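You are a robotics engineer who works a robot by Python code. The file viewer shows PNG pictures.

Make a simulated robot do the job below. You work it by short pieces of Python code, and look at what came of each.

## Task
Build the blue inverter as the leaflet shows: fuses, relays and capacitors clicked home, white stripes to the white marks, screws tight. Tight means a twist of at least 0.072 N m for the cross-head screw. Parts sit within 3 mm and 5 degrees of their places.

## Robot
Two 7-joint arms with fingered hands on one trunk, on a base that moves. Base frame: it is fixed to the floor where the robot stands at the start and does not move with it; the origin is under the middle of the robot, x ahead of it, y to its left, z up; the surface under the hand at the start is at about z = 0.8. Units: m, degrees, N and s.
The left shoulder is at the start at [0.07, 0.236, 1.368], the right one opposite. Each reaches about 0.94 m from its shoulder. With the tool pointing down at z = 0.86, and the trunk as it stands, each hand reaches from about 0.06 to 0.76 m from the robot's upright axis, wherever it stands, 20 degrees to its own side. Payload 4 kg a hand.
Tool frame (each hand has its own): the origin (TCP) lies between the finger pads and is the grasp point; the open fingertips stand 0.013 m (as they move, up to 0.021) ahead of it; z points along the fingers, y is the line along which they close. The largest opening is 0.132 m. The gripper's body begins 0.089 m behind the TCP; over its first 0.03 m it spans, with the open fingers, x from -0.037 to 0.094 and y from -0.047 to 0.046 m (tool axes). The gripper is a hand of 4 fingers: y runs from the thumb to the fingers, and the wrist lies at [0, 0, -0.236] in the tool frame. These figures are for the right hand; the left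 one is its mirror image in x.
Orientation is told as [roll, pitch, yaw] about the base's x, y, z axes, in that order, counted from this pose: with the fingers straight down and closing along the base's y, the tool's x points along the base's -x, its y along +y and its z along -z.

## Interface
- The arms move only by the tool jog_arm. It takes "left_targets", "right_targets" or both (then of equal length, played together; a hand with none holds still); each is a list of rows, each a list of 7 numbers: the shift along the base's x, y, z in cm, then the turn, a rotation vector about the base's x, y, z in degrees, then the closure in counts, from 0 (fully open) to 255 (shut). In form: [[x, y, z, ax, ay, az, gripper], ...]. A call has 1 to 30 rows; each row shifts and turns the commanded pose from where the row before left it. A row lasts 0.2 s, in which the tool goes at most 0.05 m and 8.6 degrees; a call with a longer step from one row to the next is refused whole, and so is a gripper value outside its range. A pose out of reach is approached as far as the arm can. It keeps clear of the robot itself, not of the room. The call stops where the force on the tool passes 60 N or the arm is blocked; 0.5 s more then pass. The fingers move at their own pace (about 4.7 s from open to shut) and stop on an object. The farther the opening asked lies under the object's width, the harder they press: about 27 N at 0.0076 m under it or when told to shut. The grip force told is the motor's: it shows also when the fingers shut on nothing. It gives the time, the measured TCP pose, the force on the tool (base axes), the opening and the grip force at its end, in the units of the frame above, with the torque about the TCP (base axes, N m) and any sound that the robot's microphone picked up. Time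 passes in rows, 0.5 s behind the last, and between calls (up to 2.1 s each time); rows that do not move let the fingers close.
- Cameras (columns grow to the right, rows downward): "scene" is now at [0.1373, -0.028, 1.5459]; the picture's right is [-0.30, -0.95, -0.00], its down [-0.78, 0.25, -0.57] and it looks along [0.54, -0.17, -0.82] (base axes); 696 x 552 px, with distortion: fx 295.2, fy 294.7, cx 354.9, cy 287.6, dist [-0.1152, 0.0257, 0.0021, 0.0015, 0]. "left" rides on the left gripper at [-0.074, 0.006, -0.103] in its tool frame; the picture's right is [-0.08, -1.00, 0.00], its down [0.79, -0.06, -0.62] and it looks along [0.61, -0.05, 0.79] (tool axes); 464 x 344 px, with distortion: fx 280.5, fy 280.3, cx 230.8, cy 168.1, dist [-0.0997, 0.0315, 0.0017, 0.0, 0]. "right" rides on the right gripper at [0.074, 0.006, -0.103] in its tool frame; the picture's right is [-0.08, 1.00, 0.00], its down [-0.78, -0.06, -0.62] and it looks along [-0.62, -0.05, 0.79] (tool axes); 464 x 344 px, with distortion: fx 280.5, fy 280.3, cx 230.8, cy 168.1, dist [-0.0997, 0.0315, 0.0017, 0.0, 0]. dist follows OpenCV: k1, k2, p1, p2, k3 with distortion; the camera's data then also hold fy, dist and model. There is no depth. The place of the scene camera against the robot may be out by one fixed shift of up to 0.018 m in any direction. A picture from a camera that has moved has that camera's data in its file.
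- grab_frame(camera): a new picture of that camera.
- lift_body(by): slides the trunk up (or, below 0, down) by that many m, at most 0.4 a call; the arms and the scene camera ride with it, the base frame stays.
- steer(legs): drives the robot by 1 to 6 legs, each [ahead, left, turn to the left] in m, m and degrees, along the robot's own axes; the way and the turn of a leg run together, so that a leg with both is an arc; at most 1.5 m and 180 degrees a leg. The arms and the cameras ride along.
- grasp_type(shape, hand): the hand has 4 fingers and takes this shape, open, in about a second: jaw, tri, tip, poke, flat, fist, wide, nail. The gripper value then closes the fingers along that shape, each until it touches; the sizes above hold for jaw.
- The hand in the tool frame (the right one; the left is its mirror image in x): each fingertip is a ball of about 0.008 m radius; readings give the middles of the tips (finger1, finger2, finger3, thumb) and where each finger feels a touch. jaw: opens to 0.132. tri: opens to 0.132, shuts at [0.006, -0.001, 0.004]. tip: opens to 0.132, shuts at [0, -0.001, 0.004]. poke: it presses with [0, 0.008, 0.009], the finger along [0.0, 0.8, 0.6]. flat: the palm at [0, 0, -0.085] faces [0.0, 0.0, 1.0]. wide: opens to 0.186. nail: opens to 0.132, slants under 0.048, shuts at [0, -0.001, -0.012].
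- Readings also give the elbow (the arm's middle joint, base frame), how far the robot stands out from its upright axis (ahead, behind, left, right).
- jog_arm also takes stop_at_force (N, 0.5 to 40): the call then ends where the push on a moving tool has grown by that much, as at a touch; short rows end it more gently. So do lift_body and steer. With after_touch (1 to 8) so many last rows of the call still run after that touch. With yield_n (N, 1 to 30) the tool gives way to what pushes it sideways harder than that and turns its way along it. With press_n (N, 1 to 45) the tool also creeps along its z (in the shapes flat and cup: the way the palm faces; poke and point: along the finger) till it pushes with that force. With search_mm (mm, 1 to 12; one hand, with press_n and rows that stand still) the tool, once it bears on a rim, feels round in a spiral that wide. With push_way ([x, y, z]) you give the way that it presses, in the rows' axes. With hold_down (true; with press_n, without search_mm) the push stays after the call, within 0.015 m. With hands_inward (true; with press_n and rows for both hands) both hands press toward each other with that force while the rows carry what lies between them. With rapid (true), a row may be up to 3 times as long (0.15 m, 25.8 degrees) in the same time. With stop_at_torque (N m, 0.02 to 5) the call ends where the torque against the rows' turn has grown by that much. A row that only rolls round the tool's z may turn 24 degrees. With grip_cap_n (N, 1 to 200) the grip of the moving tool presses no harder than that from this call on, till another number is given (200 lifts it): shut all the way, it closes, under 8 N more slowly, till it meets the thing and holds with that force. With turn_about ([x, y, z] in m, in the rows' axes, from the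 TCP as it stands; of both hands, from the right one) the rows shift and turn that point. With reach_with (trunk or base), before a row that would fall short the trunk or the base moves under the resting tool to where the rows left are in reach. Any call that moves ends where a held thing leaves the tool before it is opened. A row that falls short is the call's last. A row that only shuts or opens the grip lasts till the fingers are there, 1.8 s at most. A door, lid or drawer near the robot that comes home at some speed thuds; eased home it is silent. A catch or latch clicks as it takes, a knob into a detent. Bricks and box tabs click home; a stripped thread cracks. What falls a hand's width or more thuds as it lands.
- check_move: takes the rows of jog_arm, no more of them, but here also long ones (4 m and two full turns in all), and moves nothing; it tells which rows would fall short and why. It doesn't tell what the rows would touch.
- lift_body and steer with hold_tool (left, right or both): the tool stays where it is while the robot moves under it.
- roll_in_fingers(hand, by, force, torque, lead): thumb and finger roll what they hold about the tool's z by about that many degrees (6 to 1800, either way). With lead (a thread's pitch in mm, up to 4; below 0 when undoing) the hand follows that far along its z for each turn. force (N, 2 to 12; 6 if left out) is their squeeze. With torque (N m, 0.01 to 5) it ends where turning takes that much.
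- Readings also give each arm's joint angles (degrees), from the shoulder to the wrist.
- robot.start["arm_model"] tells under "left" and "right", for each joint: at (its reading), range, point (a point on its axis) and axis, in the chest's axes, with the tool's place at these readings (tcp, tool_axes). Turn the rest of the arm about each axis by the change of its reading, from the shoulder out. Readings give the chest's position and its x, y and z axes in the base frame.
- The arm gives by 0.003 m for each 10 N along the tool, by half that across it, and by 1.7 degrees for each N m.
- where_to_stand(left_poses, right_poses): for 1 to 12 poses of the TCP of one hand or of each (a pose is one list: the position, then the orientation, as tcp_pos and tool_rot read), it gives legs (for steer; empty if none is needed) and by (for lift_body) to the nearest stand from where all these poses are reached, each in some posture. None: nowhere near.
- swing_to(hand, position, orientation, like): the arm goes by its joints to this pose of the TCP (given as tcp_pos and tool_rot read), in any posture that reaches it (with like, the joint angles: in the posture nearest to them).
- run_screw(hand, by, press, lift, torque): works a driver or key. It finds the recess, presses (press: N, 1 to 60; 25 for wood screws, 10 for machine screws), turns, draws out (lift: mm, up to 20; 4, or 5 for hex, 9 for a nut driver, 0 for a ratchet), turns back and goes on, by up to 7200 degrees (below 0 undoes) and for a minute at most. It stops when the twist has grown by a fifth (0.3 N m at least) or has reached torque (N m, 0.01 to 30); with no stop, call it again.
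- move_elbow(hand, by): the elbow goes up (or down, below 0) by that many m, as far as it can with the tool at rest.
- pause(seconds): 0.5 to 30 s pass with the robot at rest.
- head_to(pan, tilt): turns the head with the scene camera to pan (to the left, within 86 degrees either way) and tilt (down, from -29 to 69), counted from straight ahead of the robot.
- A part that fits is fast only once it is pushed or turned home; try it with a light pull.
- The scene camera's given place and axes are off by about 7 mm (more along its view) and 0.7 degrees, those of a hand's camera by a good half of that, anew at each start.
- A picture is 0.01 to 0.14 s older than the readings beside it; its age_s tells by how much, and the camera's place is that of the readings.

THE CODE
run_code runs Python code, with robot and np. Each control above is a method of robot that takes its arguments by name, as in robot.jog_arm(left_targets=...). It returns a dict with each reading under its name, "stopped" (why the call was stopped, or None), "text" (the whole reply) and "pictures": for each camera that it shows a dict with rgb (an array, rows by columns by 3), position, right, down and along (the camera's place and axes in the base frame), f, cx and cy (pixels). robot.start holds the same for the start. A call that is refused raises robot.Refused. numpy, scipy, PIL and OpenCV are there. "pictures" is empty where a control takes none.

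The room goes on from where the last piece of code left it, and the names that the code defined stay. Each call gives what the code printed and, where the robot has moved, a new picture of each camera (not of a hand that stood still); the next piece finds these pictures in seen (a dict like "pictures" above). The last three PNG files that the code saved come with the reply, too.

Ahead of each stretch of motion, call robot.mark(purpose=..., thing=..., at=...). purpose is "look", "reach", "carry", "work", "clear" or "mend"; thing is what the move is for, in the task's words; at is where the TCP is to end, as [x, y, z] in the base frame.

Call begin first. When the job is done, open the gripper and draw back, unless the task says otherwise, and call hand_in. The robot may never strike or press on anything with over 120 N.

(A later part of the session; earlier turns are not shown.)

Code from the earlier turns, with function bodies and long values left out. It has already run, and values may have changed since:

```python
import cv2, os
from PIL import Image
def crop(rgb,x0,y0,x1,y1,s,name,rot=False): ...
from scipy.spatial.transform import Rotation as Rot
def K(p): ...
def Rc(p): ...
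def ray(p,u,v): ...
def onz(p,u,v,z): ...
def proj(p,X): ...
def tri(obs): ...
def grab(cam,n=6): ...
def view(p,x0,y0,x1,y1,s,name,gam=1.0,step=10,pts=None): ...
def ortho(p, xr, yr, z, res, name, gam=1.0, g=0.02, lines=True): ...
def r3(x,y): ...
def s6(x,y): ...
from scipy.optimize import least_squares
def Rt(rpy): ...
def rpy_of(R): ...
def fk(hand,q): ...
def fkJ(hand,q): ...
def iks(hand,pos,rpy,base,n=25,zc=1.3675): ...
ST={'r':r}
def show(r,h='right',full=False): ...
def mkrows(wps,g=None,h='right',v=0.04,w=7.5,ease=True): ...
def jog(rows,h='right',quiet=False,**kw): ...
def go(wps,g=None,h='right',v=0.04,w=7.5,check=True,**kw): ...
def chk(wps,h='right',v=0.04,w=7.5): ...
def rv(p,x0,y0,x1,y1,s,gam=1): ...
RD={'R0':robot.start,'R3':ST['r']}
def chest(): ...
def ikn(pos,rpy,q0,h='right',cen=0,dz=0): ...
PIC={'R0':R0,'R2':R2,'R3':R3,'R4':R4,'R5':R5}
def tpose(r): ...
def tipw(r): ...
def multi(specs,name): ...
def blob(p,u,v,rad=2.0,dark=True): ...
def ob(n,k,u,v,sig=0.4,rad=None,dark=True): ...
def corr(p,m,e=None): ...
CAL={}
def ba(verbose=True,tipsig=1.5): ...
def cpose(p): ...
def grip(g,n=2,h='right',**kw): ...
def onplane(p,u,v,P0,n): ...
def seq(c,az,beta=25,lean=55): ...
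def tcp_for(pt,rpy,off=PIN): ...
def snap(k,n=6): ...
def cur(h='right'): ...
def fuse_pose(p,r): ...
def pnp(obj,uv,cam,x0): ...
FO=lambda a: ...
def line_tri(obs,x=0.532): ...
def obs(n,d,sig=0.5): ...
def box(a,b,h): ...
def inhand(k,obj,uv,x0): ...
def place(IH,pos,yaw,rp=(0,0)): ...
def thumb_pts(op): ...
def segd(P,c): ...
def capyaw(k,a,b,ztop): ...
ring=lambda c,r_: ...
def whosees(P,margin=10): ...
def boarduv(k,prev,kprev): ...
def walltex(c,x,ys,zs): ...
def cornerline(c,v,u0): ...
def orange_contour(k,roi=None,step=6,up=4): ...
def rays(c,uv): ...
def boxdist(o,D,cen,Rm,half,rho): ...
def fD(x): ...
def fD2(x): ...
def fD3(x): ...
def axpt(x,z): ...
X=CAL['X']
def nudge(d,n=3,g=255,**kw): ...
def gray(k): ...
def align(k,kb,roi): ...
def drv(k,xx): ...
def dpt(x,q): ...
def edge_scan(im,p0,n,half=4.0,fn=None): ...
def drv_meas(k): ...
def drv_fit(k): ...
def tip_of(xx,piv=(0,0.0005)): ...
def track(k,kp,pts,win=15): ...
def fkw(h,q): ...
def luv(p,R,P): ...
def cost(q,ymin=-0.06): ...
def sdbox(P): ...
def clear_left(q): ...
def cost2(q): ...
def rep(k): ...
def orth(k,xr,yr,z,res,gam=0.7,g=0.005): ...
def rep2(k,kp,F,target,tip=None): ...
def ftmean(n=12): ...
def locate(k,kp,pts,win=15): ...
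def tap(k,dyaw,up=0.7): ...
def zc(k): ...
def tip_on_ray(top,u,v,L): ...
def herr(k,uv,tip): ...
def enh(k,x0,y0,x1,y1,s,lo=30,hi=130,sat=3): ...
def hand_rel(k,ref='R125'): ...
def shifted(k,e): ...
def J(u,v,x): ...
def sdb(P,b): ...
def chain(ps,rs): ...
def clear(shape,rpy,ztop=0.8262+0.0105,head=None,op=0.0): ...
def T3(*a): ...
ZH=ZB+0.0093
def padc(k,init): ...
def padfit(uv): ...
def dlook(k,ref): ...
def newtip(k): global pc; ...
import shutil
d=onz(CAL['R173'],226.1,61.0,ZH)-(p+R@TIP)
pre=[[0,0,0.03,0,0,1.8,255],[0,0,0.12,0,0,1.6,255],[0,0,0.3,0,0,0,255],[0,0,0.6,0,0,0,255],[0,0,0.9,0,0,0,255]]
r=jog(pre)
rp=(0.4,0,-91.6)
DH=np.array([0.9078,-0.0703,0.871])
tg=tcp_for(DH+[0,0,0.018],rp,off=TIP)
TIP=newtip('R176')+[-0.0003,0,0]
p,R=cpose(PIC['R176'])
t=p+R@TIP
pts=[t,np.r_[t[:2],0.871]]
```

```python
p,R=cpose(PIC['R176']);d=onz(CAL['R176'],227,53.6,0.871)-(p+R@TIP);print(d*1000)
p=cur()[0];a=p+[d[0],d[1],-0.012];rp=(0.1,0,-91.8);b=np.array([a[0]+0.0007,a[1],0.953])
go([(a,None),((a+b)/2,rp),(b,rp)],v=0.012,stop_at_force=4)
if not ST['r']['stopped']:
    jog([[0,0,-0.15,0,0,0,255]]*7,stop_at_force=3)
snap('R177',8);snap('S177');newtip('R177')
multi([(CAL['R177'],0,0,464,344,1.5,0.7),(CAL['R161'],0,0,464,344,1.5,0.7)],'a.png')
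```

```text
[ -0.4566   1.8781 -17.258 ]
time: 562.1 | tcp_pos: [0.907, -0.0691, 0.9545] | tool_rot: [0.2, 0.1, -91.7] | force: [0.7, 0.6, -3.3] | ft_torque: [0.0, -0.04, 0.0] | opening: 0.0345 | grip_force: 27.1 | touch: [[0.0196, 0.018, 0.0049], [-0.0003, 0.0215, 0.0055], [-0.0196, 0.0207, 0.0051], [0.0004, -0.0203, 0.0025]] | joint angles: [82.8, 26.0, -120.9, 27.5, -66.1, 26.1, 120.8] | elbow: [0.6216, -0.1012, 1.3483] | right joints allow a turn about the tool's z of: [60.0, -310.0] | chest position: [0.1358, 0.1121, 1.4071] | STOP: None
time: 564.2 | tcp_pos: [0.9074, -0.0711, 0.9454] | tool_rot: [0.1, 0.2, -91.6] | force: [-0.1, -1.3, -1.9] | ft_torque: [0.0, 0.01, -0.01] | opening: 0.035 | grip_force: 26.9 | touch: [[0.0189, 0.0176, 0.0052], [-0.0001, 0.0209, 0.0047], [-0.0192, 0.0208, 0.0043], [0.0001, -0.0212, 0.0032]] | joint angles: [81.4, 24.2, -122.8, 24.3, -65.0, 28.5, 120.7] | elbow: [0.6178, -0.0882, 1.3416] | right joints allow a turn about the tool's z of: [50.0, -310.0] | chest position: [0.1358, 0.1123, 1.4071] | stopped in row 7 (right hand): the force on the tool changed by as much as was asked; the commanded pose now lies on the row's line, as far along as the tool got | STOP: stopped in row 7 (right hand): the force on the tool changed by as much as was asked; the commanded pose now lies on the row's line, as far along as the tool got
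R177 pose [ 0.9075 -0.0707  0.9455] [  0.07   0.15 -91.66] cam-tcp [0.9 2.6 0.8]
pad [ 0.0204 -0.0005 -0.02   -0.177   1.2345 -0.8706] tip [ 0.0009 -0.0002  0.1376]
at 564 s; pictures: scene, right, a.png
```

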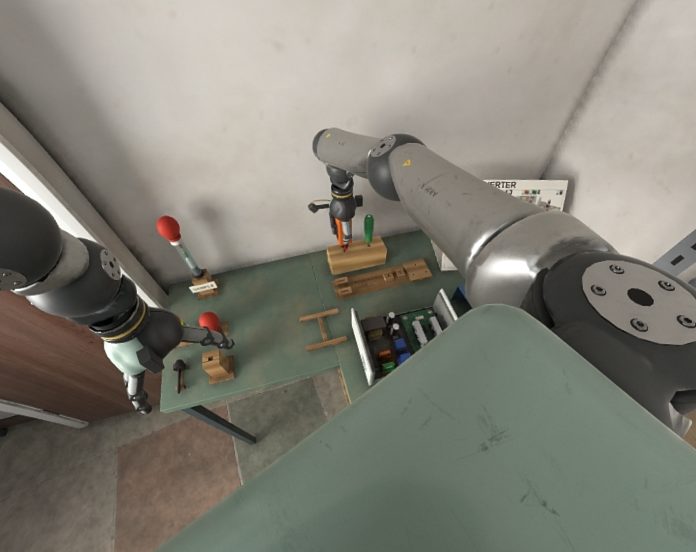

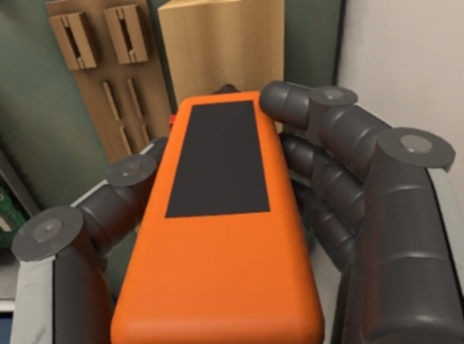

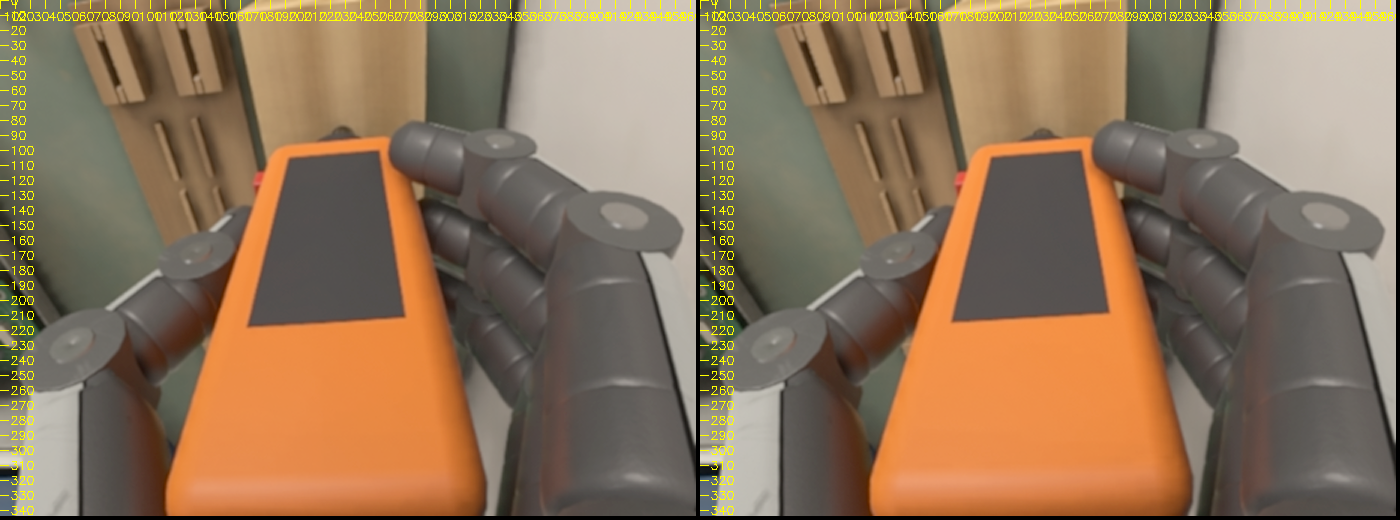

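```python
print([w for w in whosees([0.575,-0.485,0.90],margin=3) if w[0][0]!='S'])
multi([(CAL[k],0,0,464,344,1.5,0.7) for k in ('R0','R88','R116','R158')],'a.png')
sp=[]
for k in ('S0','S1','S80','S162'):
    u,v=proj(CAL[k],[[0.575,-0.485,0.88]])[0].astype(int);sp.append((CAL[k],max(0,u-65),max(0,v-50),u+65,v+50,5,0.7))
multi(sp,'b.png')
```

```text
[('R0', 175, 159, 0.41), ('R158', 133, 331, 0.33), ('R159', 99, 293, 0.62), ('R162', 86, 284, 0.42), ('R163', 83, 291, 0.41), ('R164', 83, 297, 0.41), ('R165', 78, 300, 0.41), ('R166', 75, 300, 0.41), ('R167', 99, 254, 0.35), ('R168', 103, 259, 0.34), ('R169', 100, 265, 0.34), ('R170', 93, 267, 0.33), ('R171', 91, 252, 0.34), ('R172', 169, 302, 0.43), ('R173', 168, 312, 0.43), ('R174', 168, 318, 0.43), ('R175', 163, 320, 0.43), ('R176', 73, 316, 0.63)]
Traceback (most recent call last):
  File "code234", line 5, in <module>
    u,v=proj(CAL[k],[[0.575,-0.485,0.88]])[0].astype(int);sp.append((CAL[k],max(0,u-65),max(0,v-50),u+65,v+50,5,0.7))
             ~~~^^^
KeyError: 'S1'
at 564 s; pictures: a.png
```

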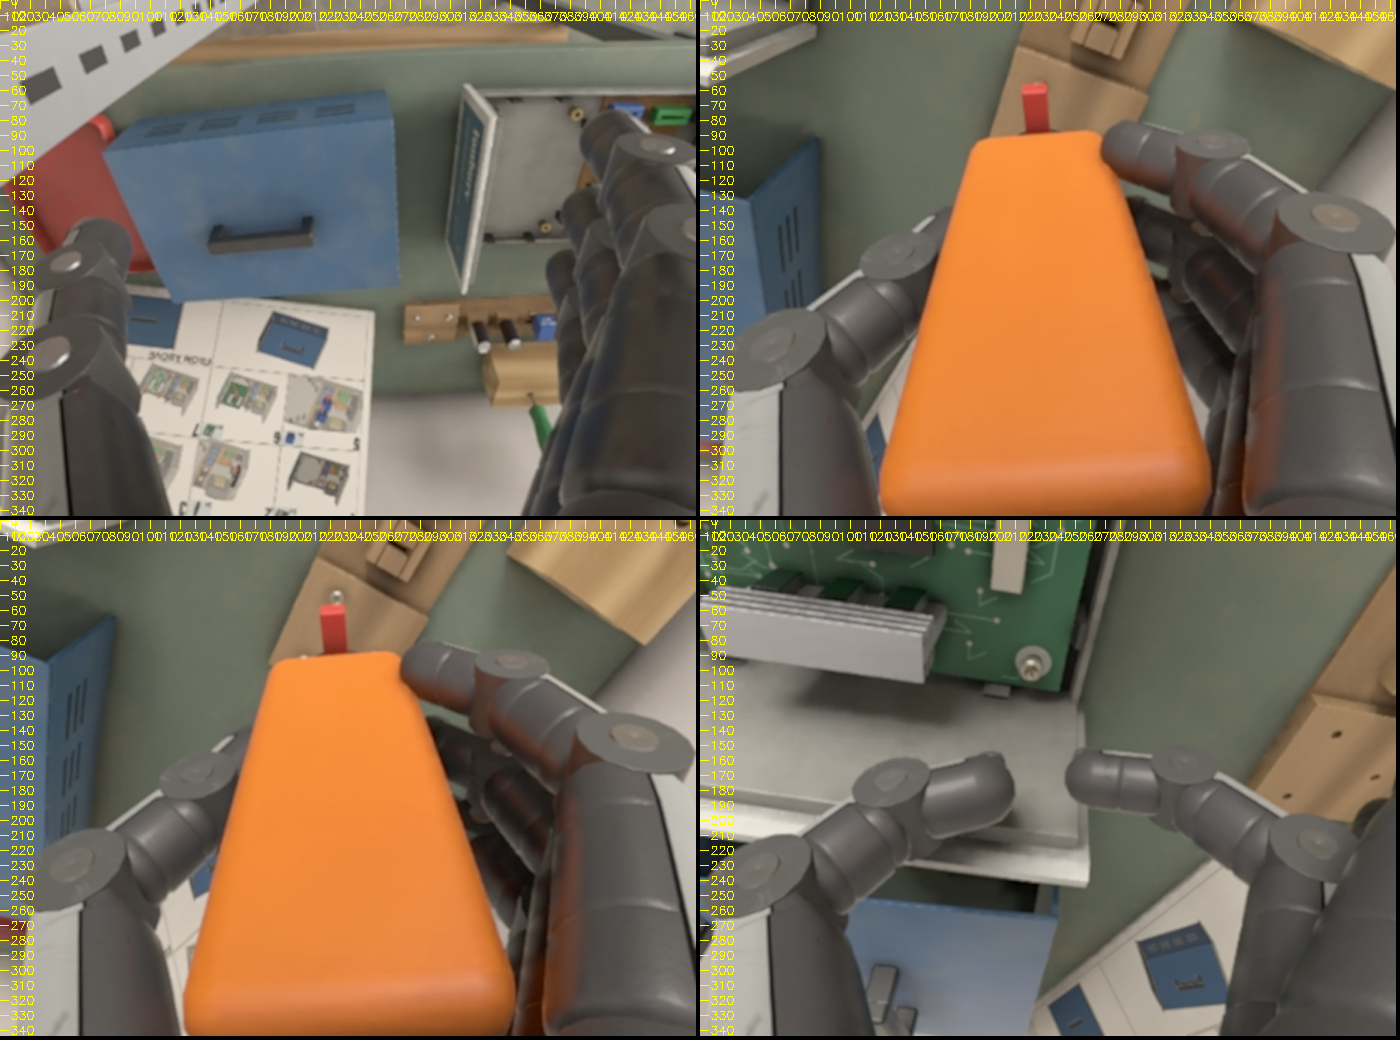

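```python
view(CAL['R0'],55,45,345,215,5,'a.png',gam=0.7)
multi([(CAL['R158'],85,230,270,344,4,0.7),(CAL['R159'],80,195,190,330,5,0.7),(CAL['R167'],0,75,70,135,6,0.7),(CAL['R116'],0,55,90,110,6,0.7),(CAL['R154'],105,270,260,344,2,0.7)],'b.png')
sp=[]
for k in ('S0','S162','S173','S80'):
    u,v=proj(CAL[k],[[0.575,-0.485,0.88]])[0].astype(int);sp.append((CAL[k],max(0,u-65),max(0,v-50),u+65,v+50,5,0.7))
multi(sp,'c.png')
```

```text
Traceback (most recent call last):
  File "code235", line 5, in <module>
    u,v=proj(CAL[k],[[0.575,-0.485,0.88]])[0].astype(int);sp.append((CAL[k],max(0,u-65),max(0,v-50),u+65,v+50,5,0.7))
             ~~~^^^
KeyError: 'S173'
at 564 s; pictures: a.png, b.png
```

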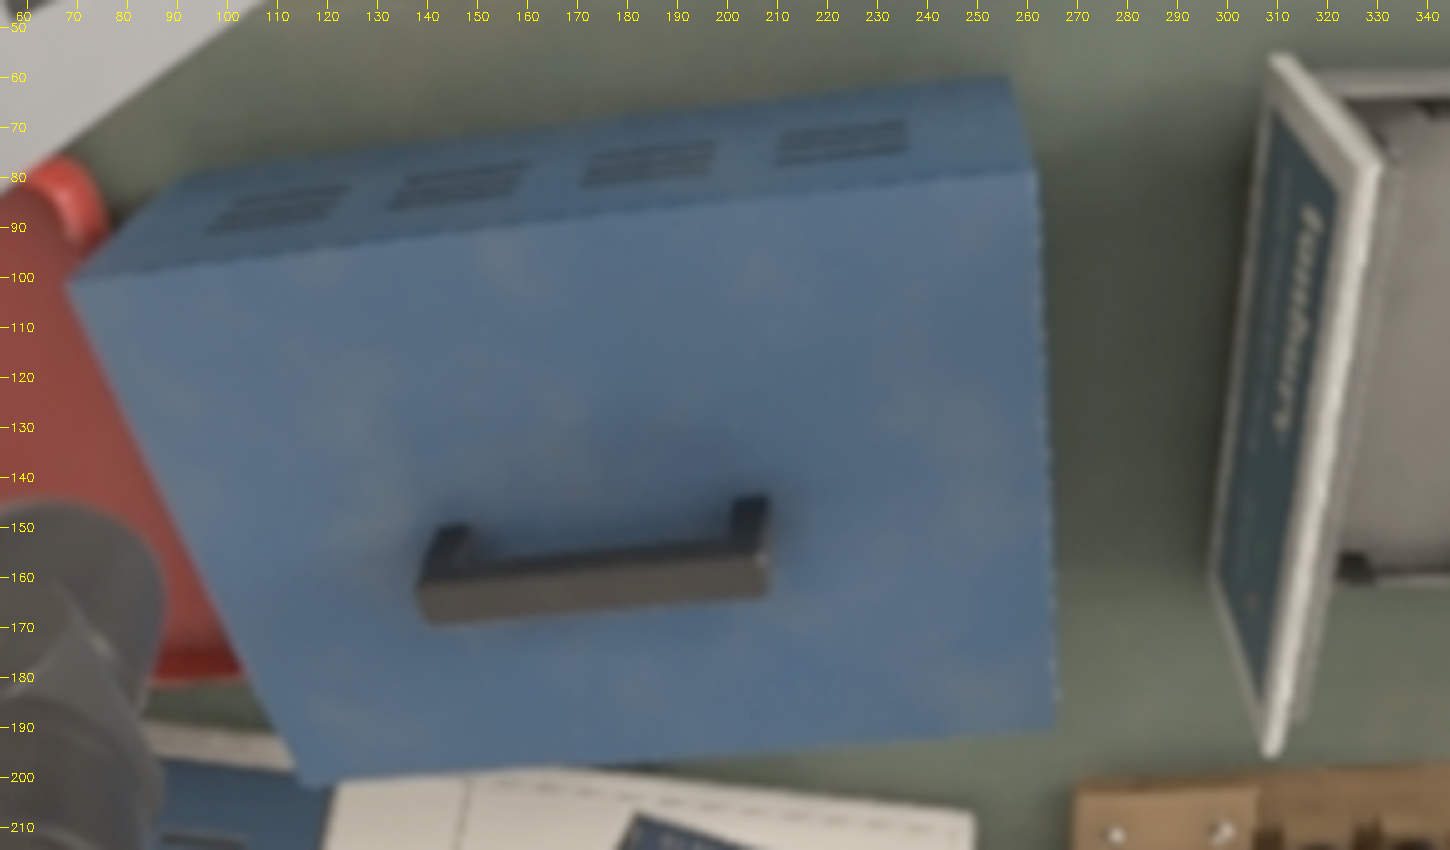

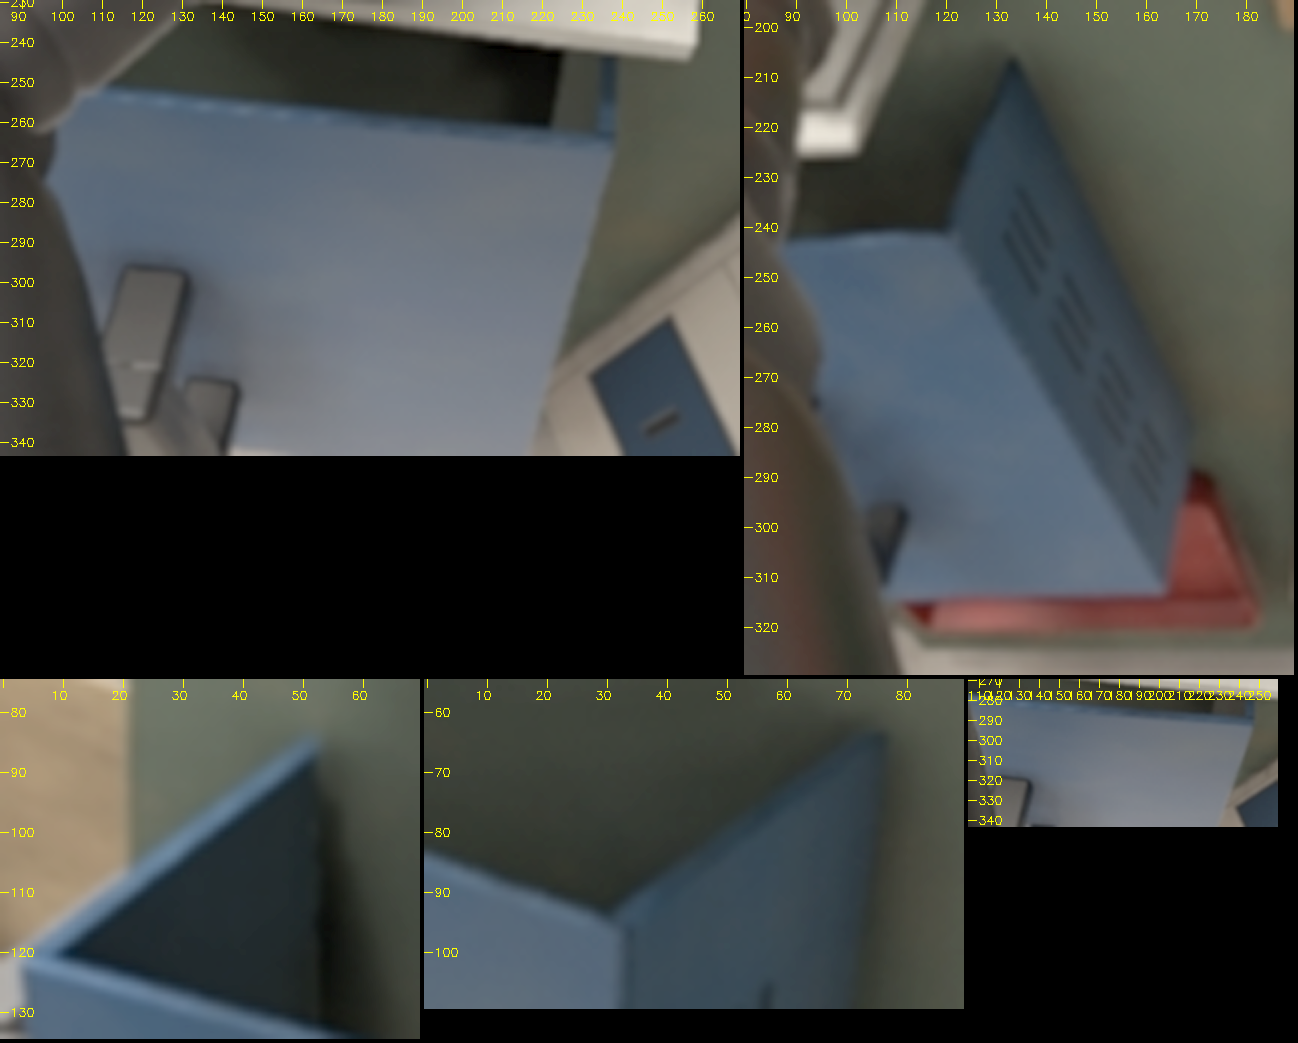

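```python
CV={}
for n,o in dict(FLt=[('R0',266,190.5),('R158',238,266),('R159',122,242),('R116',33.5,95.5),('R154',247,292)],
  NLt=[('R0',261.5,78.5),('R167',2.5,121)],FRt=[('R0',115,202),('R159',164.5,313.5)],FLb=[('R159',134,205.5),('R116',77,63.5)],NLb=[('R0',256.5,59.7),('R167',51.5,84)],
  hTF=[('R0',208.3,164),('R158',122,335.5)],hBN=[('R0',208.3,143.3),('R158',116,295.5)]).items():
    CV[n],e=T3(*o);print(n,CV[n],e)
zt=CV['FLt'][2]
for n,uv in dict(NR=(67.5,101.5),FR=(115,202),NL=(261.5,78.5),FL=(266,190.5)).items(): print(n,onz(CAL['R0'],*uv,zt))
zh=CV['hTF'][2]
for uv in ((208.3,164),(208.3,155.5),(138,162.3),(140,170.3)): print('h',onz(CAL['R0'],*uv,zh))
print('case', onz(CAL['R0'],331,77,0.902),onz(CAL['R0'],325,78,0.902),onz(CAL['R0'],311,195,0.902),onz(CAL['R0'],307,196,0.902))
print({k:X[k] for k in ('oFL','oNL','oFR','oNR','LFl','LFr','LNl','LNr','Wl','Wr')})
r0=dict(CAL['R0']);a=np.rot90(r0['rgb'][195:344,80:255],2);Image.fromarray(cv2.resize(a,None,fx=6,fy=6,interpolation=cv2.INTER_LANCZOS4)).save('a.png')
print(whosees([0.80,-0.50,0.86]))
```

```text
FLt [ 0.6604 -0.3535  0.8823] [[0.1, -0.5], [0.7, -0.2], [-1.0, -0.2], [1.0, 2.1], [0.9, 0.4]]
NLt [ 0.4733 -0.3593  0.8815] [[-0.2, 0.2], [-0.3, -0.4]]
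FRt [ 0.6684 -0.6127  0.8827] [[-0.1, 0.2], [-0.1, -0.2]]
FLb [ 0.6598 -0.3534  0.8003] [[-0.4, -0.1], [0.6, 0.5]]
NLb [ 0.4737 -0.3589  0.7996] [[-0.1, 0.1], [-0.1, -0.2]]
hTF [ 0.5757 -0.4364  0.9152] [[-0.0, 0.0], [-0.0, -0.0]]
hBN [ 0.5616 -0.4364  0.8837] [[0.1, -0.3], [0.3, 0.4]]
NR [ 0.4806 -0.617   0.8823]
FR [ 0.6683 -0.6126  0.8823]
NL [ 0.4728 -0.3591  0.8823]
FL [ 0.6616 -0.3538  0.8823]
h [ 0.5757 -0.4364  0.9152]
h [ 0.5615 -0.4346  0.9152]
h [ 0.5649 -0.533   0.9152]
h [ 0.5789 -0.534   0.9152]
case [ 0.4688 -0.2785  0.902 ] [ 0.4697 -0.2855  0.902 ] [ 0.659  -0.2844  0.902 ] [ 0.6607 -0.2906  0.902 ]
{'oFL': array([ 0.7933, -0.0229,  0.8376]), 'oNL': array([ 0.7843, -0.0234,  0.8388]), 'oFR': array([ 0.7928, -0.052 ,  0.8373]), 'oNR': array([ 0.7843, -0.0517,  0.8374]), 'LFl': array([0.7173, 0.097 , 0.8468]), 'LFr': array([0.7167, 0.0809, 0.8463]), 'LNl': array([0.6489, 0.0985, 0.8464]), 'LNr': array([0.6481, 0.0824, 0.8455]), 'Wl': array([0.7322, 0.0754, 0.8174]), 'Wr': array([0.7317, 0.0508, 0.8178])}
[('R0', 192, 237, 0.59), ('S0', 426, 215, 1.07), ('S3', 475, 240, 1.06), ('S8', 474, 240, 1.07), ('S16', 474, 240, 1.07), ('S21', 474, 240, 1.07), ('S30', 475, 240, 1.06), ('S44', 476, 240, 1.06), ('S45', 475, 240, 1.06), ('S52', 475, 240, 1.06), ('S67', 475, 240, 1.06), ('S72', 475, 240, 1.06), ('S77', 475, 240, 1.06), ('S79', 475, 240, 1.06), ('S80', 475, 240, 1.06), ('S81', 475, 240, 1.06), ('S85', 476, 240, 1.06), ('S86', 475, 239, 1.06), ('R88', 180, 257, 0.35), ('S88', 475, 239, 1.06), ('R89', 183, 238, 0.37), ('S89', 475, 239, 1.06), ('R90', 178, 256, 0.35), ('R91', 179, 259, 0.35), ('S91', 475, 239, 1.06), ('R92', 178, 259, 0.35), ('S93', 475, 239, 1.06), ('S95', 475, 239, 1.06), ('S98', 475, 239, 1.06), ('S99', 475, 239, 1.06), ('S100', 475, 239,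 1.06), ('S102', 475, 239, 1.06), ('S103', 475, 239, 1.06), ('S105', 475, 239, 1.06), ('S106', 475, 239, 1.06), ('S107', 475, 239, 1.06), ('S109', 475, 239, 1.06), ('R110', 17, 188, 0.33), ('S110', 475, 239, 1.06), ('R111', 15, 187, 0.33), ('S111', 475, 239, 1.06), ('R112', 84, 230, 0.34), ('S112', 475, 239, 1.06), ('R113', 84, 232, 0.34), ('S113', 475, 239, 1.06), ('R114', 150, 253, 0.35), ('S114', 475, 239, 1.06), ('R115', 150, 254, 0.35), ('S115', 475, 239, 1.06), ('R116', 155, 236, 0.36), ('S116', 475, 239, 1.06), ('S119', 475, 239, 1.06), ('S124', 475, 239, 1.06), ('S142', 476, 239, 1.06), ('S144', 476, 239, 1.06), ('S145', 476, 239, 1.06), ('S150', 476, 239, 1.06), ('R154', 347, 328, 0.38), ('S154', 475, 239, 1.06), ('R158', 336, 312, 0.39), ('R159', 217, 274, 0.59), ('S159', 476, 239, 1.06), ('S160', 476, 239, 1.06), ('S161', 476, 239, 1.06), ('R162', 239, 294, 0.49), ('S162', 475, 239, 1.06), ('R163', 239, 300, 0.48), ('R164', 241, 304, 0.48), ('R165', 237, 307, 0.48), ('R166', 235, 308, 0.48), ('R167', 270, 271, 0.43), ('S167', 475, 239, 1.06), ('R168', 275, 276, 0.42), ('S168', 475, 239, 1.06), ('R169', 275, 280, 0.42), ('R170', 270, 284, 0.42), ('S170', 475, 239, 1.06), ('R171', 263, 275, 0.42), ('R172', 289, 311, 0.56), ('S172', 471, 248, 1.09), ('R173', 290, 319, 0.56), ('R174', 291, 323, 0.56), ('R175', 286, 326, 0.56), ('R176', 196, 295, 0.58), ('S176', 472, 247, 1.09), ('S177', 472, 248, 1.09)]
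at 564 s; pictures: a.png
```

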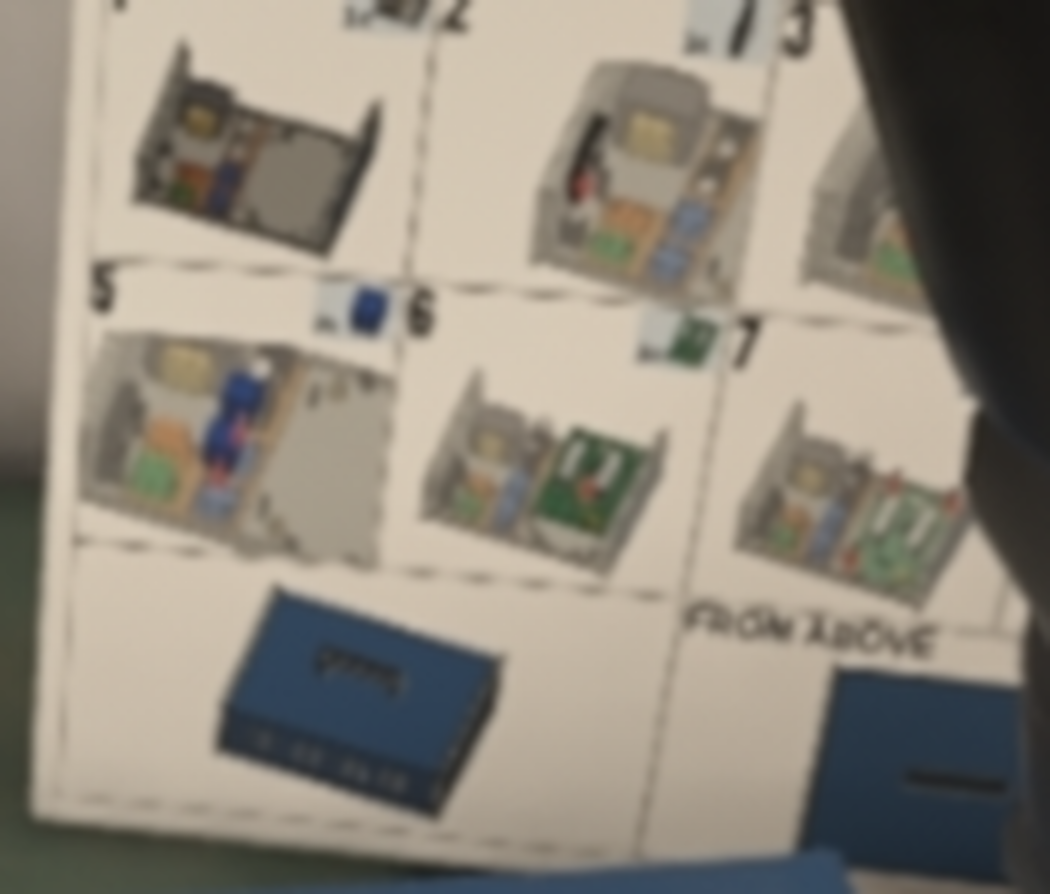

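```python
snap('L177',8)
multi([(CAL['R0'],0,0,160,120,4,0.7),(CAL['R172'],0,40,170,344,2,0.7),(CAL['S0'],440,100,696,552,1.5,0.7),(CAL['S176'],560,150,696,400,2,0.7),(CAL['L177'],250,100,464,344,2,0.7)],'a.png')
for k in RD:
    if k[0]=='R' and RD[k]['right_tcp_pos'][1]<-0.24 and int(k[1:])%3==0: print(k,RD[k]['right_tcp_pos'],RD[k]['right_elbow'],RD[k]['right_joint angles'])
```

```text
R0 [0.4167, -0.3947, 1.1243] [0.1767, -0.4946, 1.5778] [-19.3, 131.3, 7.2, 123.9, -53.7, 22.5, 51.4]
R3 [0.7349, -0.5168, 1.0115] [0.3706, -0.4088, 1.4693] [18.1, 112.4, -71.3, 97.8, -8.5, -14.0, 44.9]
R87 [0.7852, -0.2747, 0.9659] [0.5209, -0.3355, 1.3796] [103.0, 69.9, -125.9, 76.0, -67.8, 9.9, 27.6]
R90 [0.7856, -0.277, 0.9613] [0.5112, -0.3454, 1.3535] [88.6, 72.9, -105.3, 75.1, -72.5, 3.7, 89.8]
R93 [0.7838, -0.2777, 0.9555] [0.5171, -0.3417, 1.36] [90.9, 71.6, -110.3, 73.2, -71.3, 6.9, -6.7]
R96 [0.7838, -0.2792, 0.9596] [0.518, -0.338, 1.3579] [90.8, 71.6, -109.1, 72.8, -72.4, 6.8, -7.1]
R99 [0.7855, -0.2771, 0.9653] [0.5179, -0.34, 1.3594] [91.0, 71.9, -108.2, 73.0, -73.4, 6.5, -7.2]
R102 [0.786, -0.2759, 0.9543] [0.5186, -0.3412, 1.3551] [89.4, 71.2, -108.1, 72.3, -71.9, 6.6, -7.1]
R105 [0.7846, -0.2782, 0.9543] [0.5182, -0.3405, 1.3511] [88.9, 71.4, -107.7, 72.0, -71.5, 6.6, -7.7]
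R108 [0.7859, -0.2772, 0.9611] [0.5146, -0.3402, 1.3498] [86.3, 72.2, -102.3, 72.8, -73.8, 4.7, 22.2]
R111 [0.7875, -0.2757, 0.9575] [0.5124, -0.3428, 1.3439] [83.6, 72.4, -99.2, 73.2, -73.7, 3.4, 40.1]
R114 [0.7875, -0.2772, 0.9593] [0.5092, -0.3479, 1.3427] [79.5, 73.1, -92.9, 73.8, -75.2, 0.9, 80.0]
R120 [0.7883, -0.2762, 0.8376] [0.5392, -0.3032, 1.2982] [70.6, 62.4, -104.1, 59.4, -58.3, 7.8, 109.9]
R123 [0.7877, -0.2771, 0.8082] [0.5437, -0.2942, 1.2849] [67.8, 60.6, -106.4, 57.5, -52.6, 8.2, 111.8]
R135 [0.7874, -0.3218, 0.8087] [0.549, -0.2926, 1.2844] [70.1, 59.5, -114.3, 49.7, -50.7, 17.3, -29.6]
R138 [0.7811, -0.325, 0.8113] [0.5431, -0.3013, 1.2894] [70.3, 61.3, -113.5, 51.8, -51.1, 16.2, -29.9]
R141 [0.7839, -0.3223, 0.8118] [0.5467, -0.2965, 1.2875] [70.3, 60.6, -113.4, 51.0, -51.4, 16.4, -30.0]
R144 [0.7841, -0.3214, 0.8511] [0.5356, -0.3146, 1.3108] [76.0, 65.1, -112.4, 57.5, -56.9, 13.2, -30.7]
R150 [0.8277, -0.3015, 0.8173] [0.5694, -0.2558, 1.2762] [71.1, 51.9, -114.3, 40.5, -53.8, 17.3, 105.8]
R153 [0.827, -0.3026, 0.8313] [0.5709, -0.259, 1.2896] [74.0, 53.7, -116.7, 44.0, -53.9, 17.1, 107.3]
R156 [0.6355, -0.2541, 0.8318] [0.4874, -0.3585, 1.3271] [76.0, 76.7, -116.9, 98.8, -56.2, -13.7, 118.9]
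R168 [0.6268, -0.2591, 0.9773] [0.3914, -0.4148, 1.3479] [107.1, 96.1, -119.5, 113.7, -78.5, -6.7, 100.4]
R171 [0.6277, -0.2602, 0.9783] [0.3903, -0.4115, 1.3488] [105.8, 96.1, -117.9, 113.7, -78.8, -6.6, 97.0]
at 564 s; pictures: a.png
```

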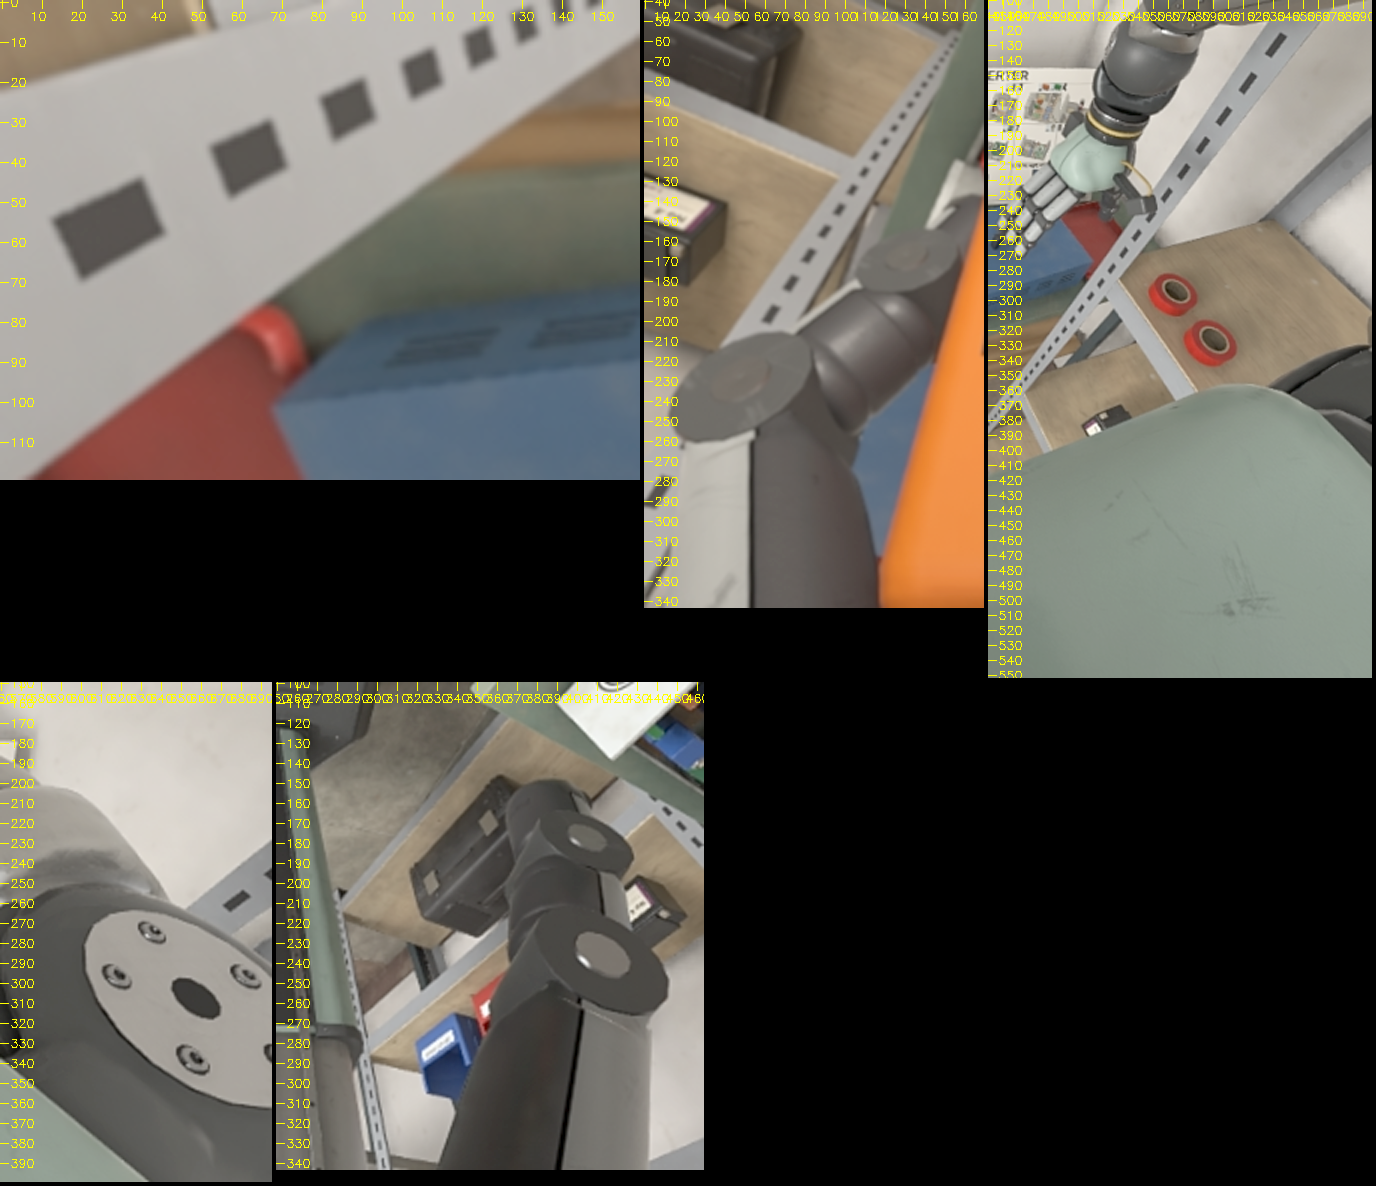

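```python
A=[];b=[]
for k,u,v in (('R0',80,66),('R0',10,118),('R172',81,205),('R172',128,125)):
    d=ray(CAL[k],u,v);n=np.array([-d[1],d[0]]);n/=np.linalg.norm(n);A.append(n);b.append(n@np.array(CAL[k]['position'])[:2])
POST=np.linalg.lstsq(np.array(A),np.array(b),rcond=None)[0];print('post edge',POST, proj(CAL['S0'],[[*POST,z] for z in (0.9,1.2,1.4)]))
AM=robot.start['arm_model']['right']
def fk(q,rd=None):
    rd=rd or ST['r'];C=np.array(rd['chest axes']).T;c=np.array(rd['chest position'])
    Rm=np.eye(3);t=np.zeros(3);P=[]
    for i in range(7):
        pt=np.array(AM['point'][i]);P.append(c+C@(Rm@pt+t));ax=np.array(AM['axis'][i]);Ri=Rot.from_rotvec(ax/np.linalg.norm(ax)*np.radians(q[i]-AM['at'][i])).as_matrix()
        t=t+Rm@(pt-Ri@pt);Rm=Rm@Ri
    return c+C@(Rm@np.array(AM['tcp'])+t),C@Rm@np.array(AM['tool_axes']).T,np.array(P)
p_,R_,P_=fk(RD['R171']['right_joint angles'],RD['R171']);print(p_,rpy_of(R_),P_[3])
def ik(pos,rpy,j3,q0):
    def f(x):
        q=np.r_[x[:2],j3,x[2:]];p,R,_=fk(q);return np.r_[(p-pos)*100,Rot.from_matrix(R@Rt(rpy).T).as_rotvec()*10]
    s=least_squares(f,np.delete(q0,2));return np.r_[s.x[:2],j3,s.x[2:]]
for z in (0.913,1.03):
  for j3 in (-130,-120,-110,-100,-90,-75):
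    q=ik(np.array([0.570,-0.485,z]),(0,0,-88),j3,[90,100,-110,90,-70,0,90]);P=fk(q)[2]
    seg=np.vstack([P[3]+(P[4]-P[3])*t for t in np.linspace(0,1,30)]);print(z,q.round(0),'elbow',P[3].round(3),'j5pt',P[4].round(3),'dist post',np.linalg.norm(seg[:,:2]-POST,axis=1).min().round(3))
```

```text
post edge [ 0.4063 -0.517 ] [[498.2313 299.92  ]
 [559.7766 214.3085]
 [636.5284 104.7252]]
[ 0.6243 -0.26    0.9802] [  0.6987  -0.0868 -59.6076] [ 0.3921 -0.4161  1.3489]
0.913 [  96.  104. -130.   80.  -56.    4.   85.] elbow [ 0.339 -0.427  1.38 ] j5pt [ 0.57  -0.48   1.228] dist post 0.073
0.913 [  80.  102. -120.   81.  -50.    8.   90.] elbow [ 0.352 -0.426  1.4  ] j5pt [ 0.57  -0.474  1.227] dist post 0.077
0.913 [  65.  101. -110.   82.  -46.   10.   93.] elbow [ 0.363 -0.423  1.413] j5pt [ 0.569 -0.471  1.227] dist post 0.081
0.913 [  51.  100. -100.   83.  -42.   12.   95.] elbow [ 0.371 -0.421  1.422] j5pt [ 0.568 -0.469  1.226] dist post 0.085
0.913 [ 38. 100. -90.  83. -39.  13.  98.] elbow [ 0.38  -0.418  1.431] j5pt [ 0.567 -0.467  1.226] dist post 0.089
0.913 [ 17. 101. -75.  84. -33.  15. 102.] elbow [ 0.395 -0.412  1.443] j5pt [ 0.565 -0.465  1.225] dist post 0.097
1.03 [ 159.  115. -130.   67. -115.  -33.   79.] elbow [ 0.364 -0.399  1.282] j5pt [ 0.61  -0.527  1.328] dist post 0.085
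1.03 [ 153.  121. -120.   75. -113.  -34.   79.] elbow [ 0.332 -0.398  1.264] j5pt [ 0.574 -0.527  1.331] dist post 0.07
1.03 [ 110.  114. -110.   85.  -88.   -8.   80.] elbow [ 0.295 -0.43   1.358] j5pt [ 0.569 -0.496  1.344] dist post 0.059
1.03 [  87.  112. -100.   88.  -77.    2.   85.] elbow [ 0.3   -0.433  1.408] j5pt [ 0.57  -0.483  1.345] dist post 0.064
1.03 [ 66. 111. -90.  90. -67.   8.  89.] elbow [ 0.311 -0.43   1.447] j5pt [ 0.57  -0.473  1.344] dist post 0.07
1.03 [ 34. 113. -75.  93. -50.  17.  97.] elbow [ 0.341 -0.414  1.503] j5pt [ 0.566 -0.462  1.341] dist post 0.087
at 564 s; pictures: none, as the robot has not moved
```

```python
robot.mark(purpose='clear',thing='electric screwdriver',at=[0.907,-0.071,1.05])
grip(135,1,quiet=True)
p,R=cur()
rows=mkrows([(p+[0,0,0.05],None),(p+[0,0,0.098],None),(p+[-0.04,-0.012,0.118],None),((0.70,-0.14,1.05),None),((0.60,-0.19,1.03),(0,0,-91))],g=70,v=0.036)
jog(rows[:4],quiet=True) if False else None
c=robot.check_move(right_targets=rows);print(c['text'][:200])
```

```text
every row is in reach
right fingertips at the last pose, as now bent (base frame): [[0.639, -0.167, 1.025], [0.639, -0.19, 1.025], [0.638, -0.213, 1.025], [0.56, -0.188, 1.026]]
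at 566 s; pictures: scene, right
```

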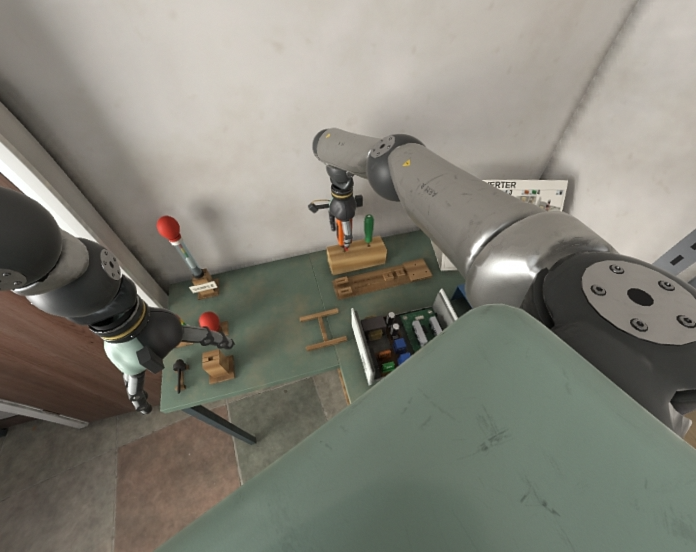

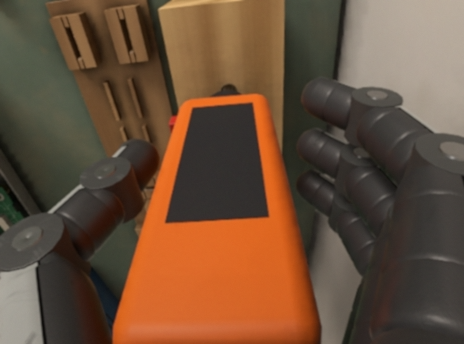

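```python
p,R=cur()
go([(p+[0,0,0.107],None)],g=70,v=0.036,quiet=True)
robot.mark(purpose='reach',thing='blue cover',at=[0.570,-0.485,0.913])
go([((0.86,-0.085,1.062),None),((0.70,-0.14,1.05),None),((0.60,-0.19,1.03),(0,0,-91))],g=70,v=0.04)
snap('R178',12);snap('S178',12)
view(CAL['R178'],0,0,464,344,3,'a.png',gam=0.7,step=20)
```

```text
time: 570.7 | tcp_pos: [0.6, -0.1896, 1.0305] | tool_rot: [0.0, 0.2, -91.2] | force: [-0.2, 0.5, 0.7] | ft_torque: [-0.02, -0.02, 0.04] | opening: 0.0946 | grip_force: 0.0 | joint angles: [103.4, 90.8, -116.0, 125.0, -79.5, -7.3, 144.7] | elbow: [0.4234, -0.4019, 1.3993] | right joints allow a turn about the tool's z of: [20.0, -310.0] | chest position: [0.1364, 0.1098, 1.4068] | STOP: None
R178 pose [ 0.6003 -0.1899  1.0305] [  0.02   0.23 -91.2 ] cam-tcp [ 2.  -2.3  0.3]
at 571 s; pictures: scene, right, a.png
```

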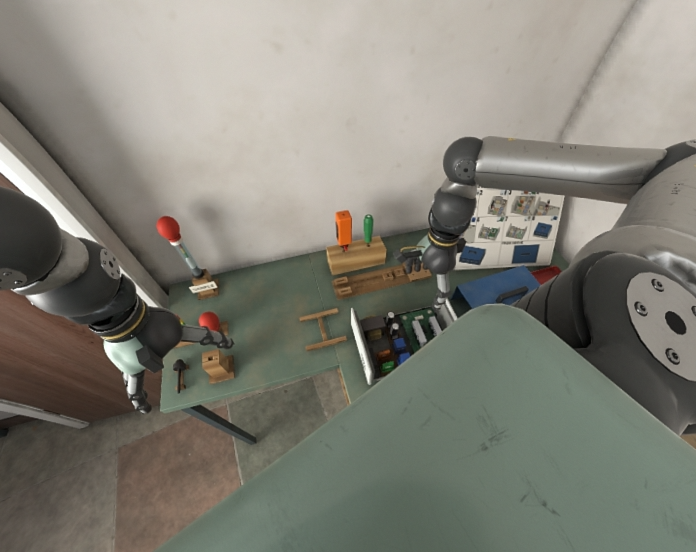

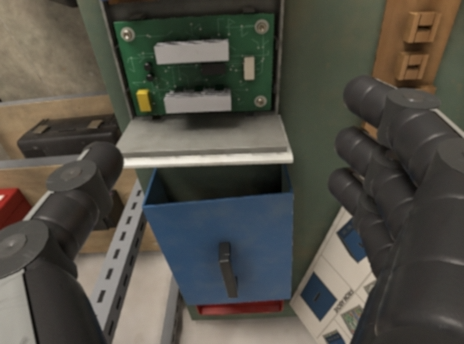

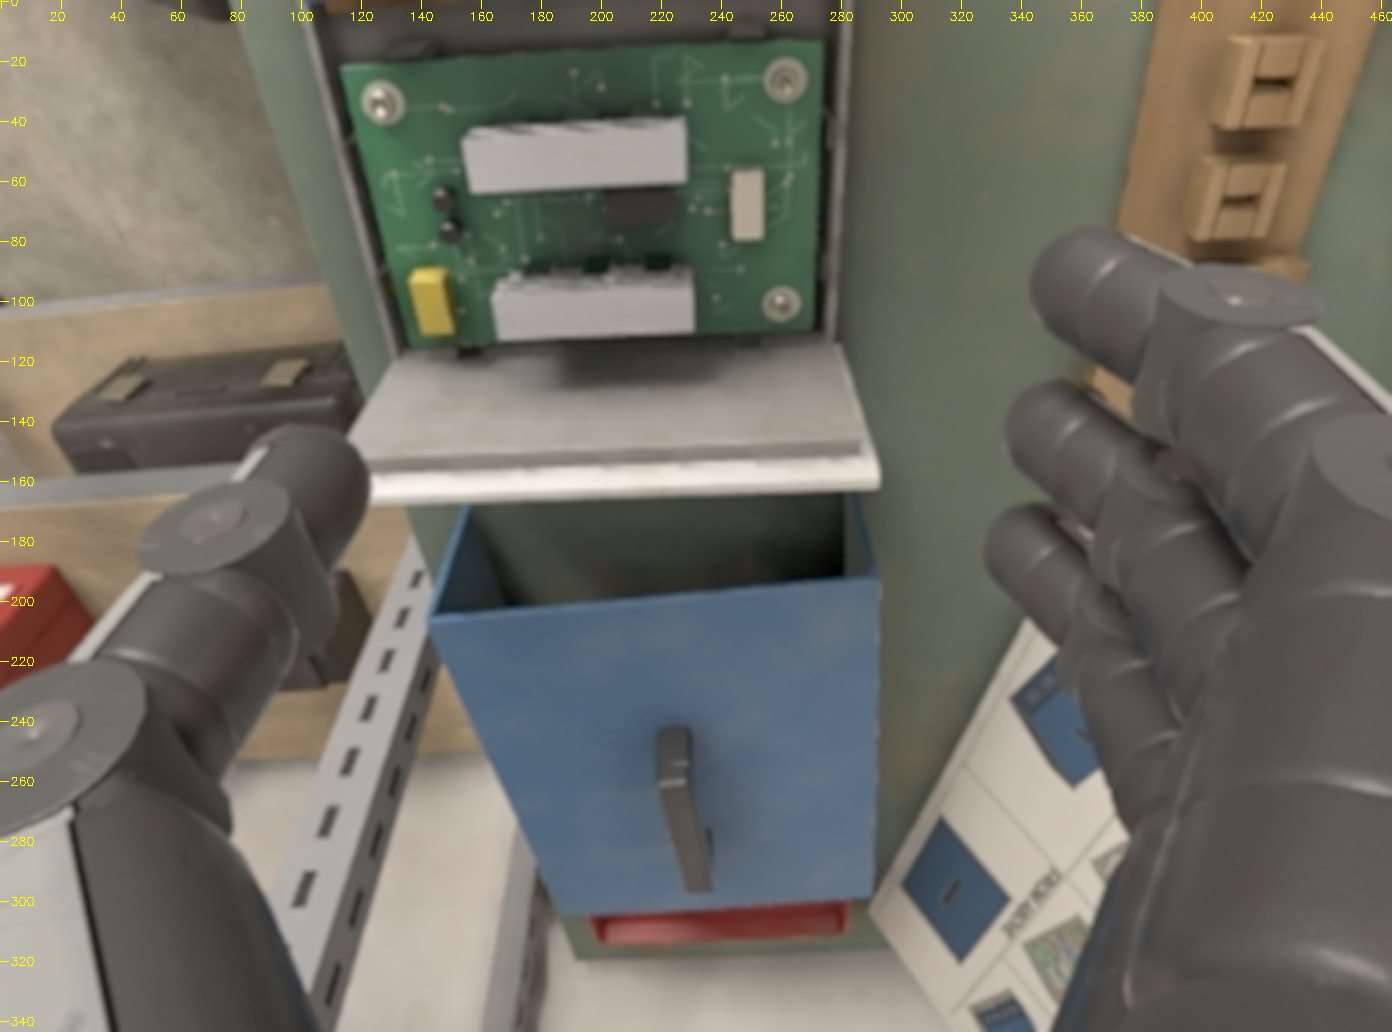

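```python
Q={'FLl':[0.663,-0.027,0.891],'NLl':[0.486,-0.021,0.891],'NRl':[0.477,-0.27,0.891],'FRl':[0.655,-0.276,0.891]}
for n,q in Q.items(): print(n,[w for w in whosees(q,4) if w[0][0]!='S' and int(w[0][1:])<165])
multi([(CAL['R178'],110,15,145,50,12,0.7),(CAL['R178'],245,10,280,45,12,0.7),(CAL['R178'],243,85,278,120,12,0.7),(CAL['R178'],260,105,300,170,8,0.7),(CAL['R178'],110,105,150,170,8,0.7)],'a.png')
```

```text
FLl [('R2', 301, 62, 0.36), ('R4', 185, 225, 0.28), ('R25', 31, 184, 0.2), ('R41', 452, 308, 0.28), ('R44', 435, 302, 0.28), ('R45', 220, 294, 0.19), ('R46', 222, 318, 0.18), ('R47', 222, 324, 0.18), ('R48', 220, 332, 0.17), ('R72', 86, 27, 0.19), ('R159', 6, 25, 0.34)]
NLl [('R4', 376, 195, 0.28), ('L2', 435, 147, 0.49), ('L8', 434, 146, 0.49), ('L16', 434, 147, 0.49), ('R21', 321, 171, 0.15), ('R22', 322, 166, 0.14), ('R23', 328, 163, 0.14), ('R24', 341, 239, 0.13), ('R25', 330, 167, 0.16), ('R30', 356, 257, 0.15), ('L30', 435, 147, 0.49), ('R31', 366, 282, 0.15), ('R32', 373, 291, 0.14), ('R33', 381, 300, 0.14), ('R38', 284, 277, 0.14), ('R39', 288, 319, 0.13), ('R52', 89, 318, 0.22), ('R56', 139, 275, 0.26), ('R60', 282, 305, 0.19), ('R61', 286, 328, 0.18), ('R67', 41, 319, 0.18), ('R72', 148, 262, 0.25), ('R80', 110, 288, 0.31)]
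NRl [('R0', 334, 79, 0.38), ('R52', 454, 269, 0.25), ('R56', 444, 205, 0.26), ('R72', 442, 238, 0.29), ('R77', 378, 280, 0.2), ('R78', 398, 316, 0.19), ('R79', 398, 316, 0.19), ('R80', 378, 235, 0.27), ('R125', 56, 334, 0.26), ('R132', 63, 296, 0.27)]
FRl [('R0', 314, 188, 0.47), ('R88', 4, 23, 0.2), ('R89', 35, 17, 0.23), ('R90', 6, 27, 0.21), ('R132', 289, 308, 0.19), ('R154', 264, 244, 0.12), ('R155', 261, 307, 0.11), ('R156', 265, 325, 0.11), ('R157', 265, 337, 0.11), ('R158', 251, 209, 0.13), ('R159', 97, 213, 0.44), ('R160', 31, 287, 0.41), ('R161', 28, 295, 0.41), ('R162', 200, 184, 0.26), ('R163', 199, 192, 0.25), ('R164', 201, 198, 0.25)]
at 571 s; pictures: a.png
```

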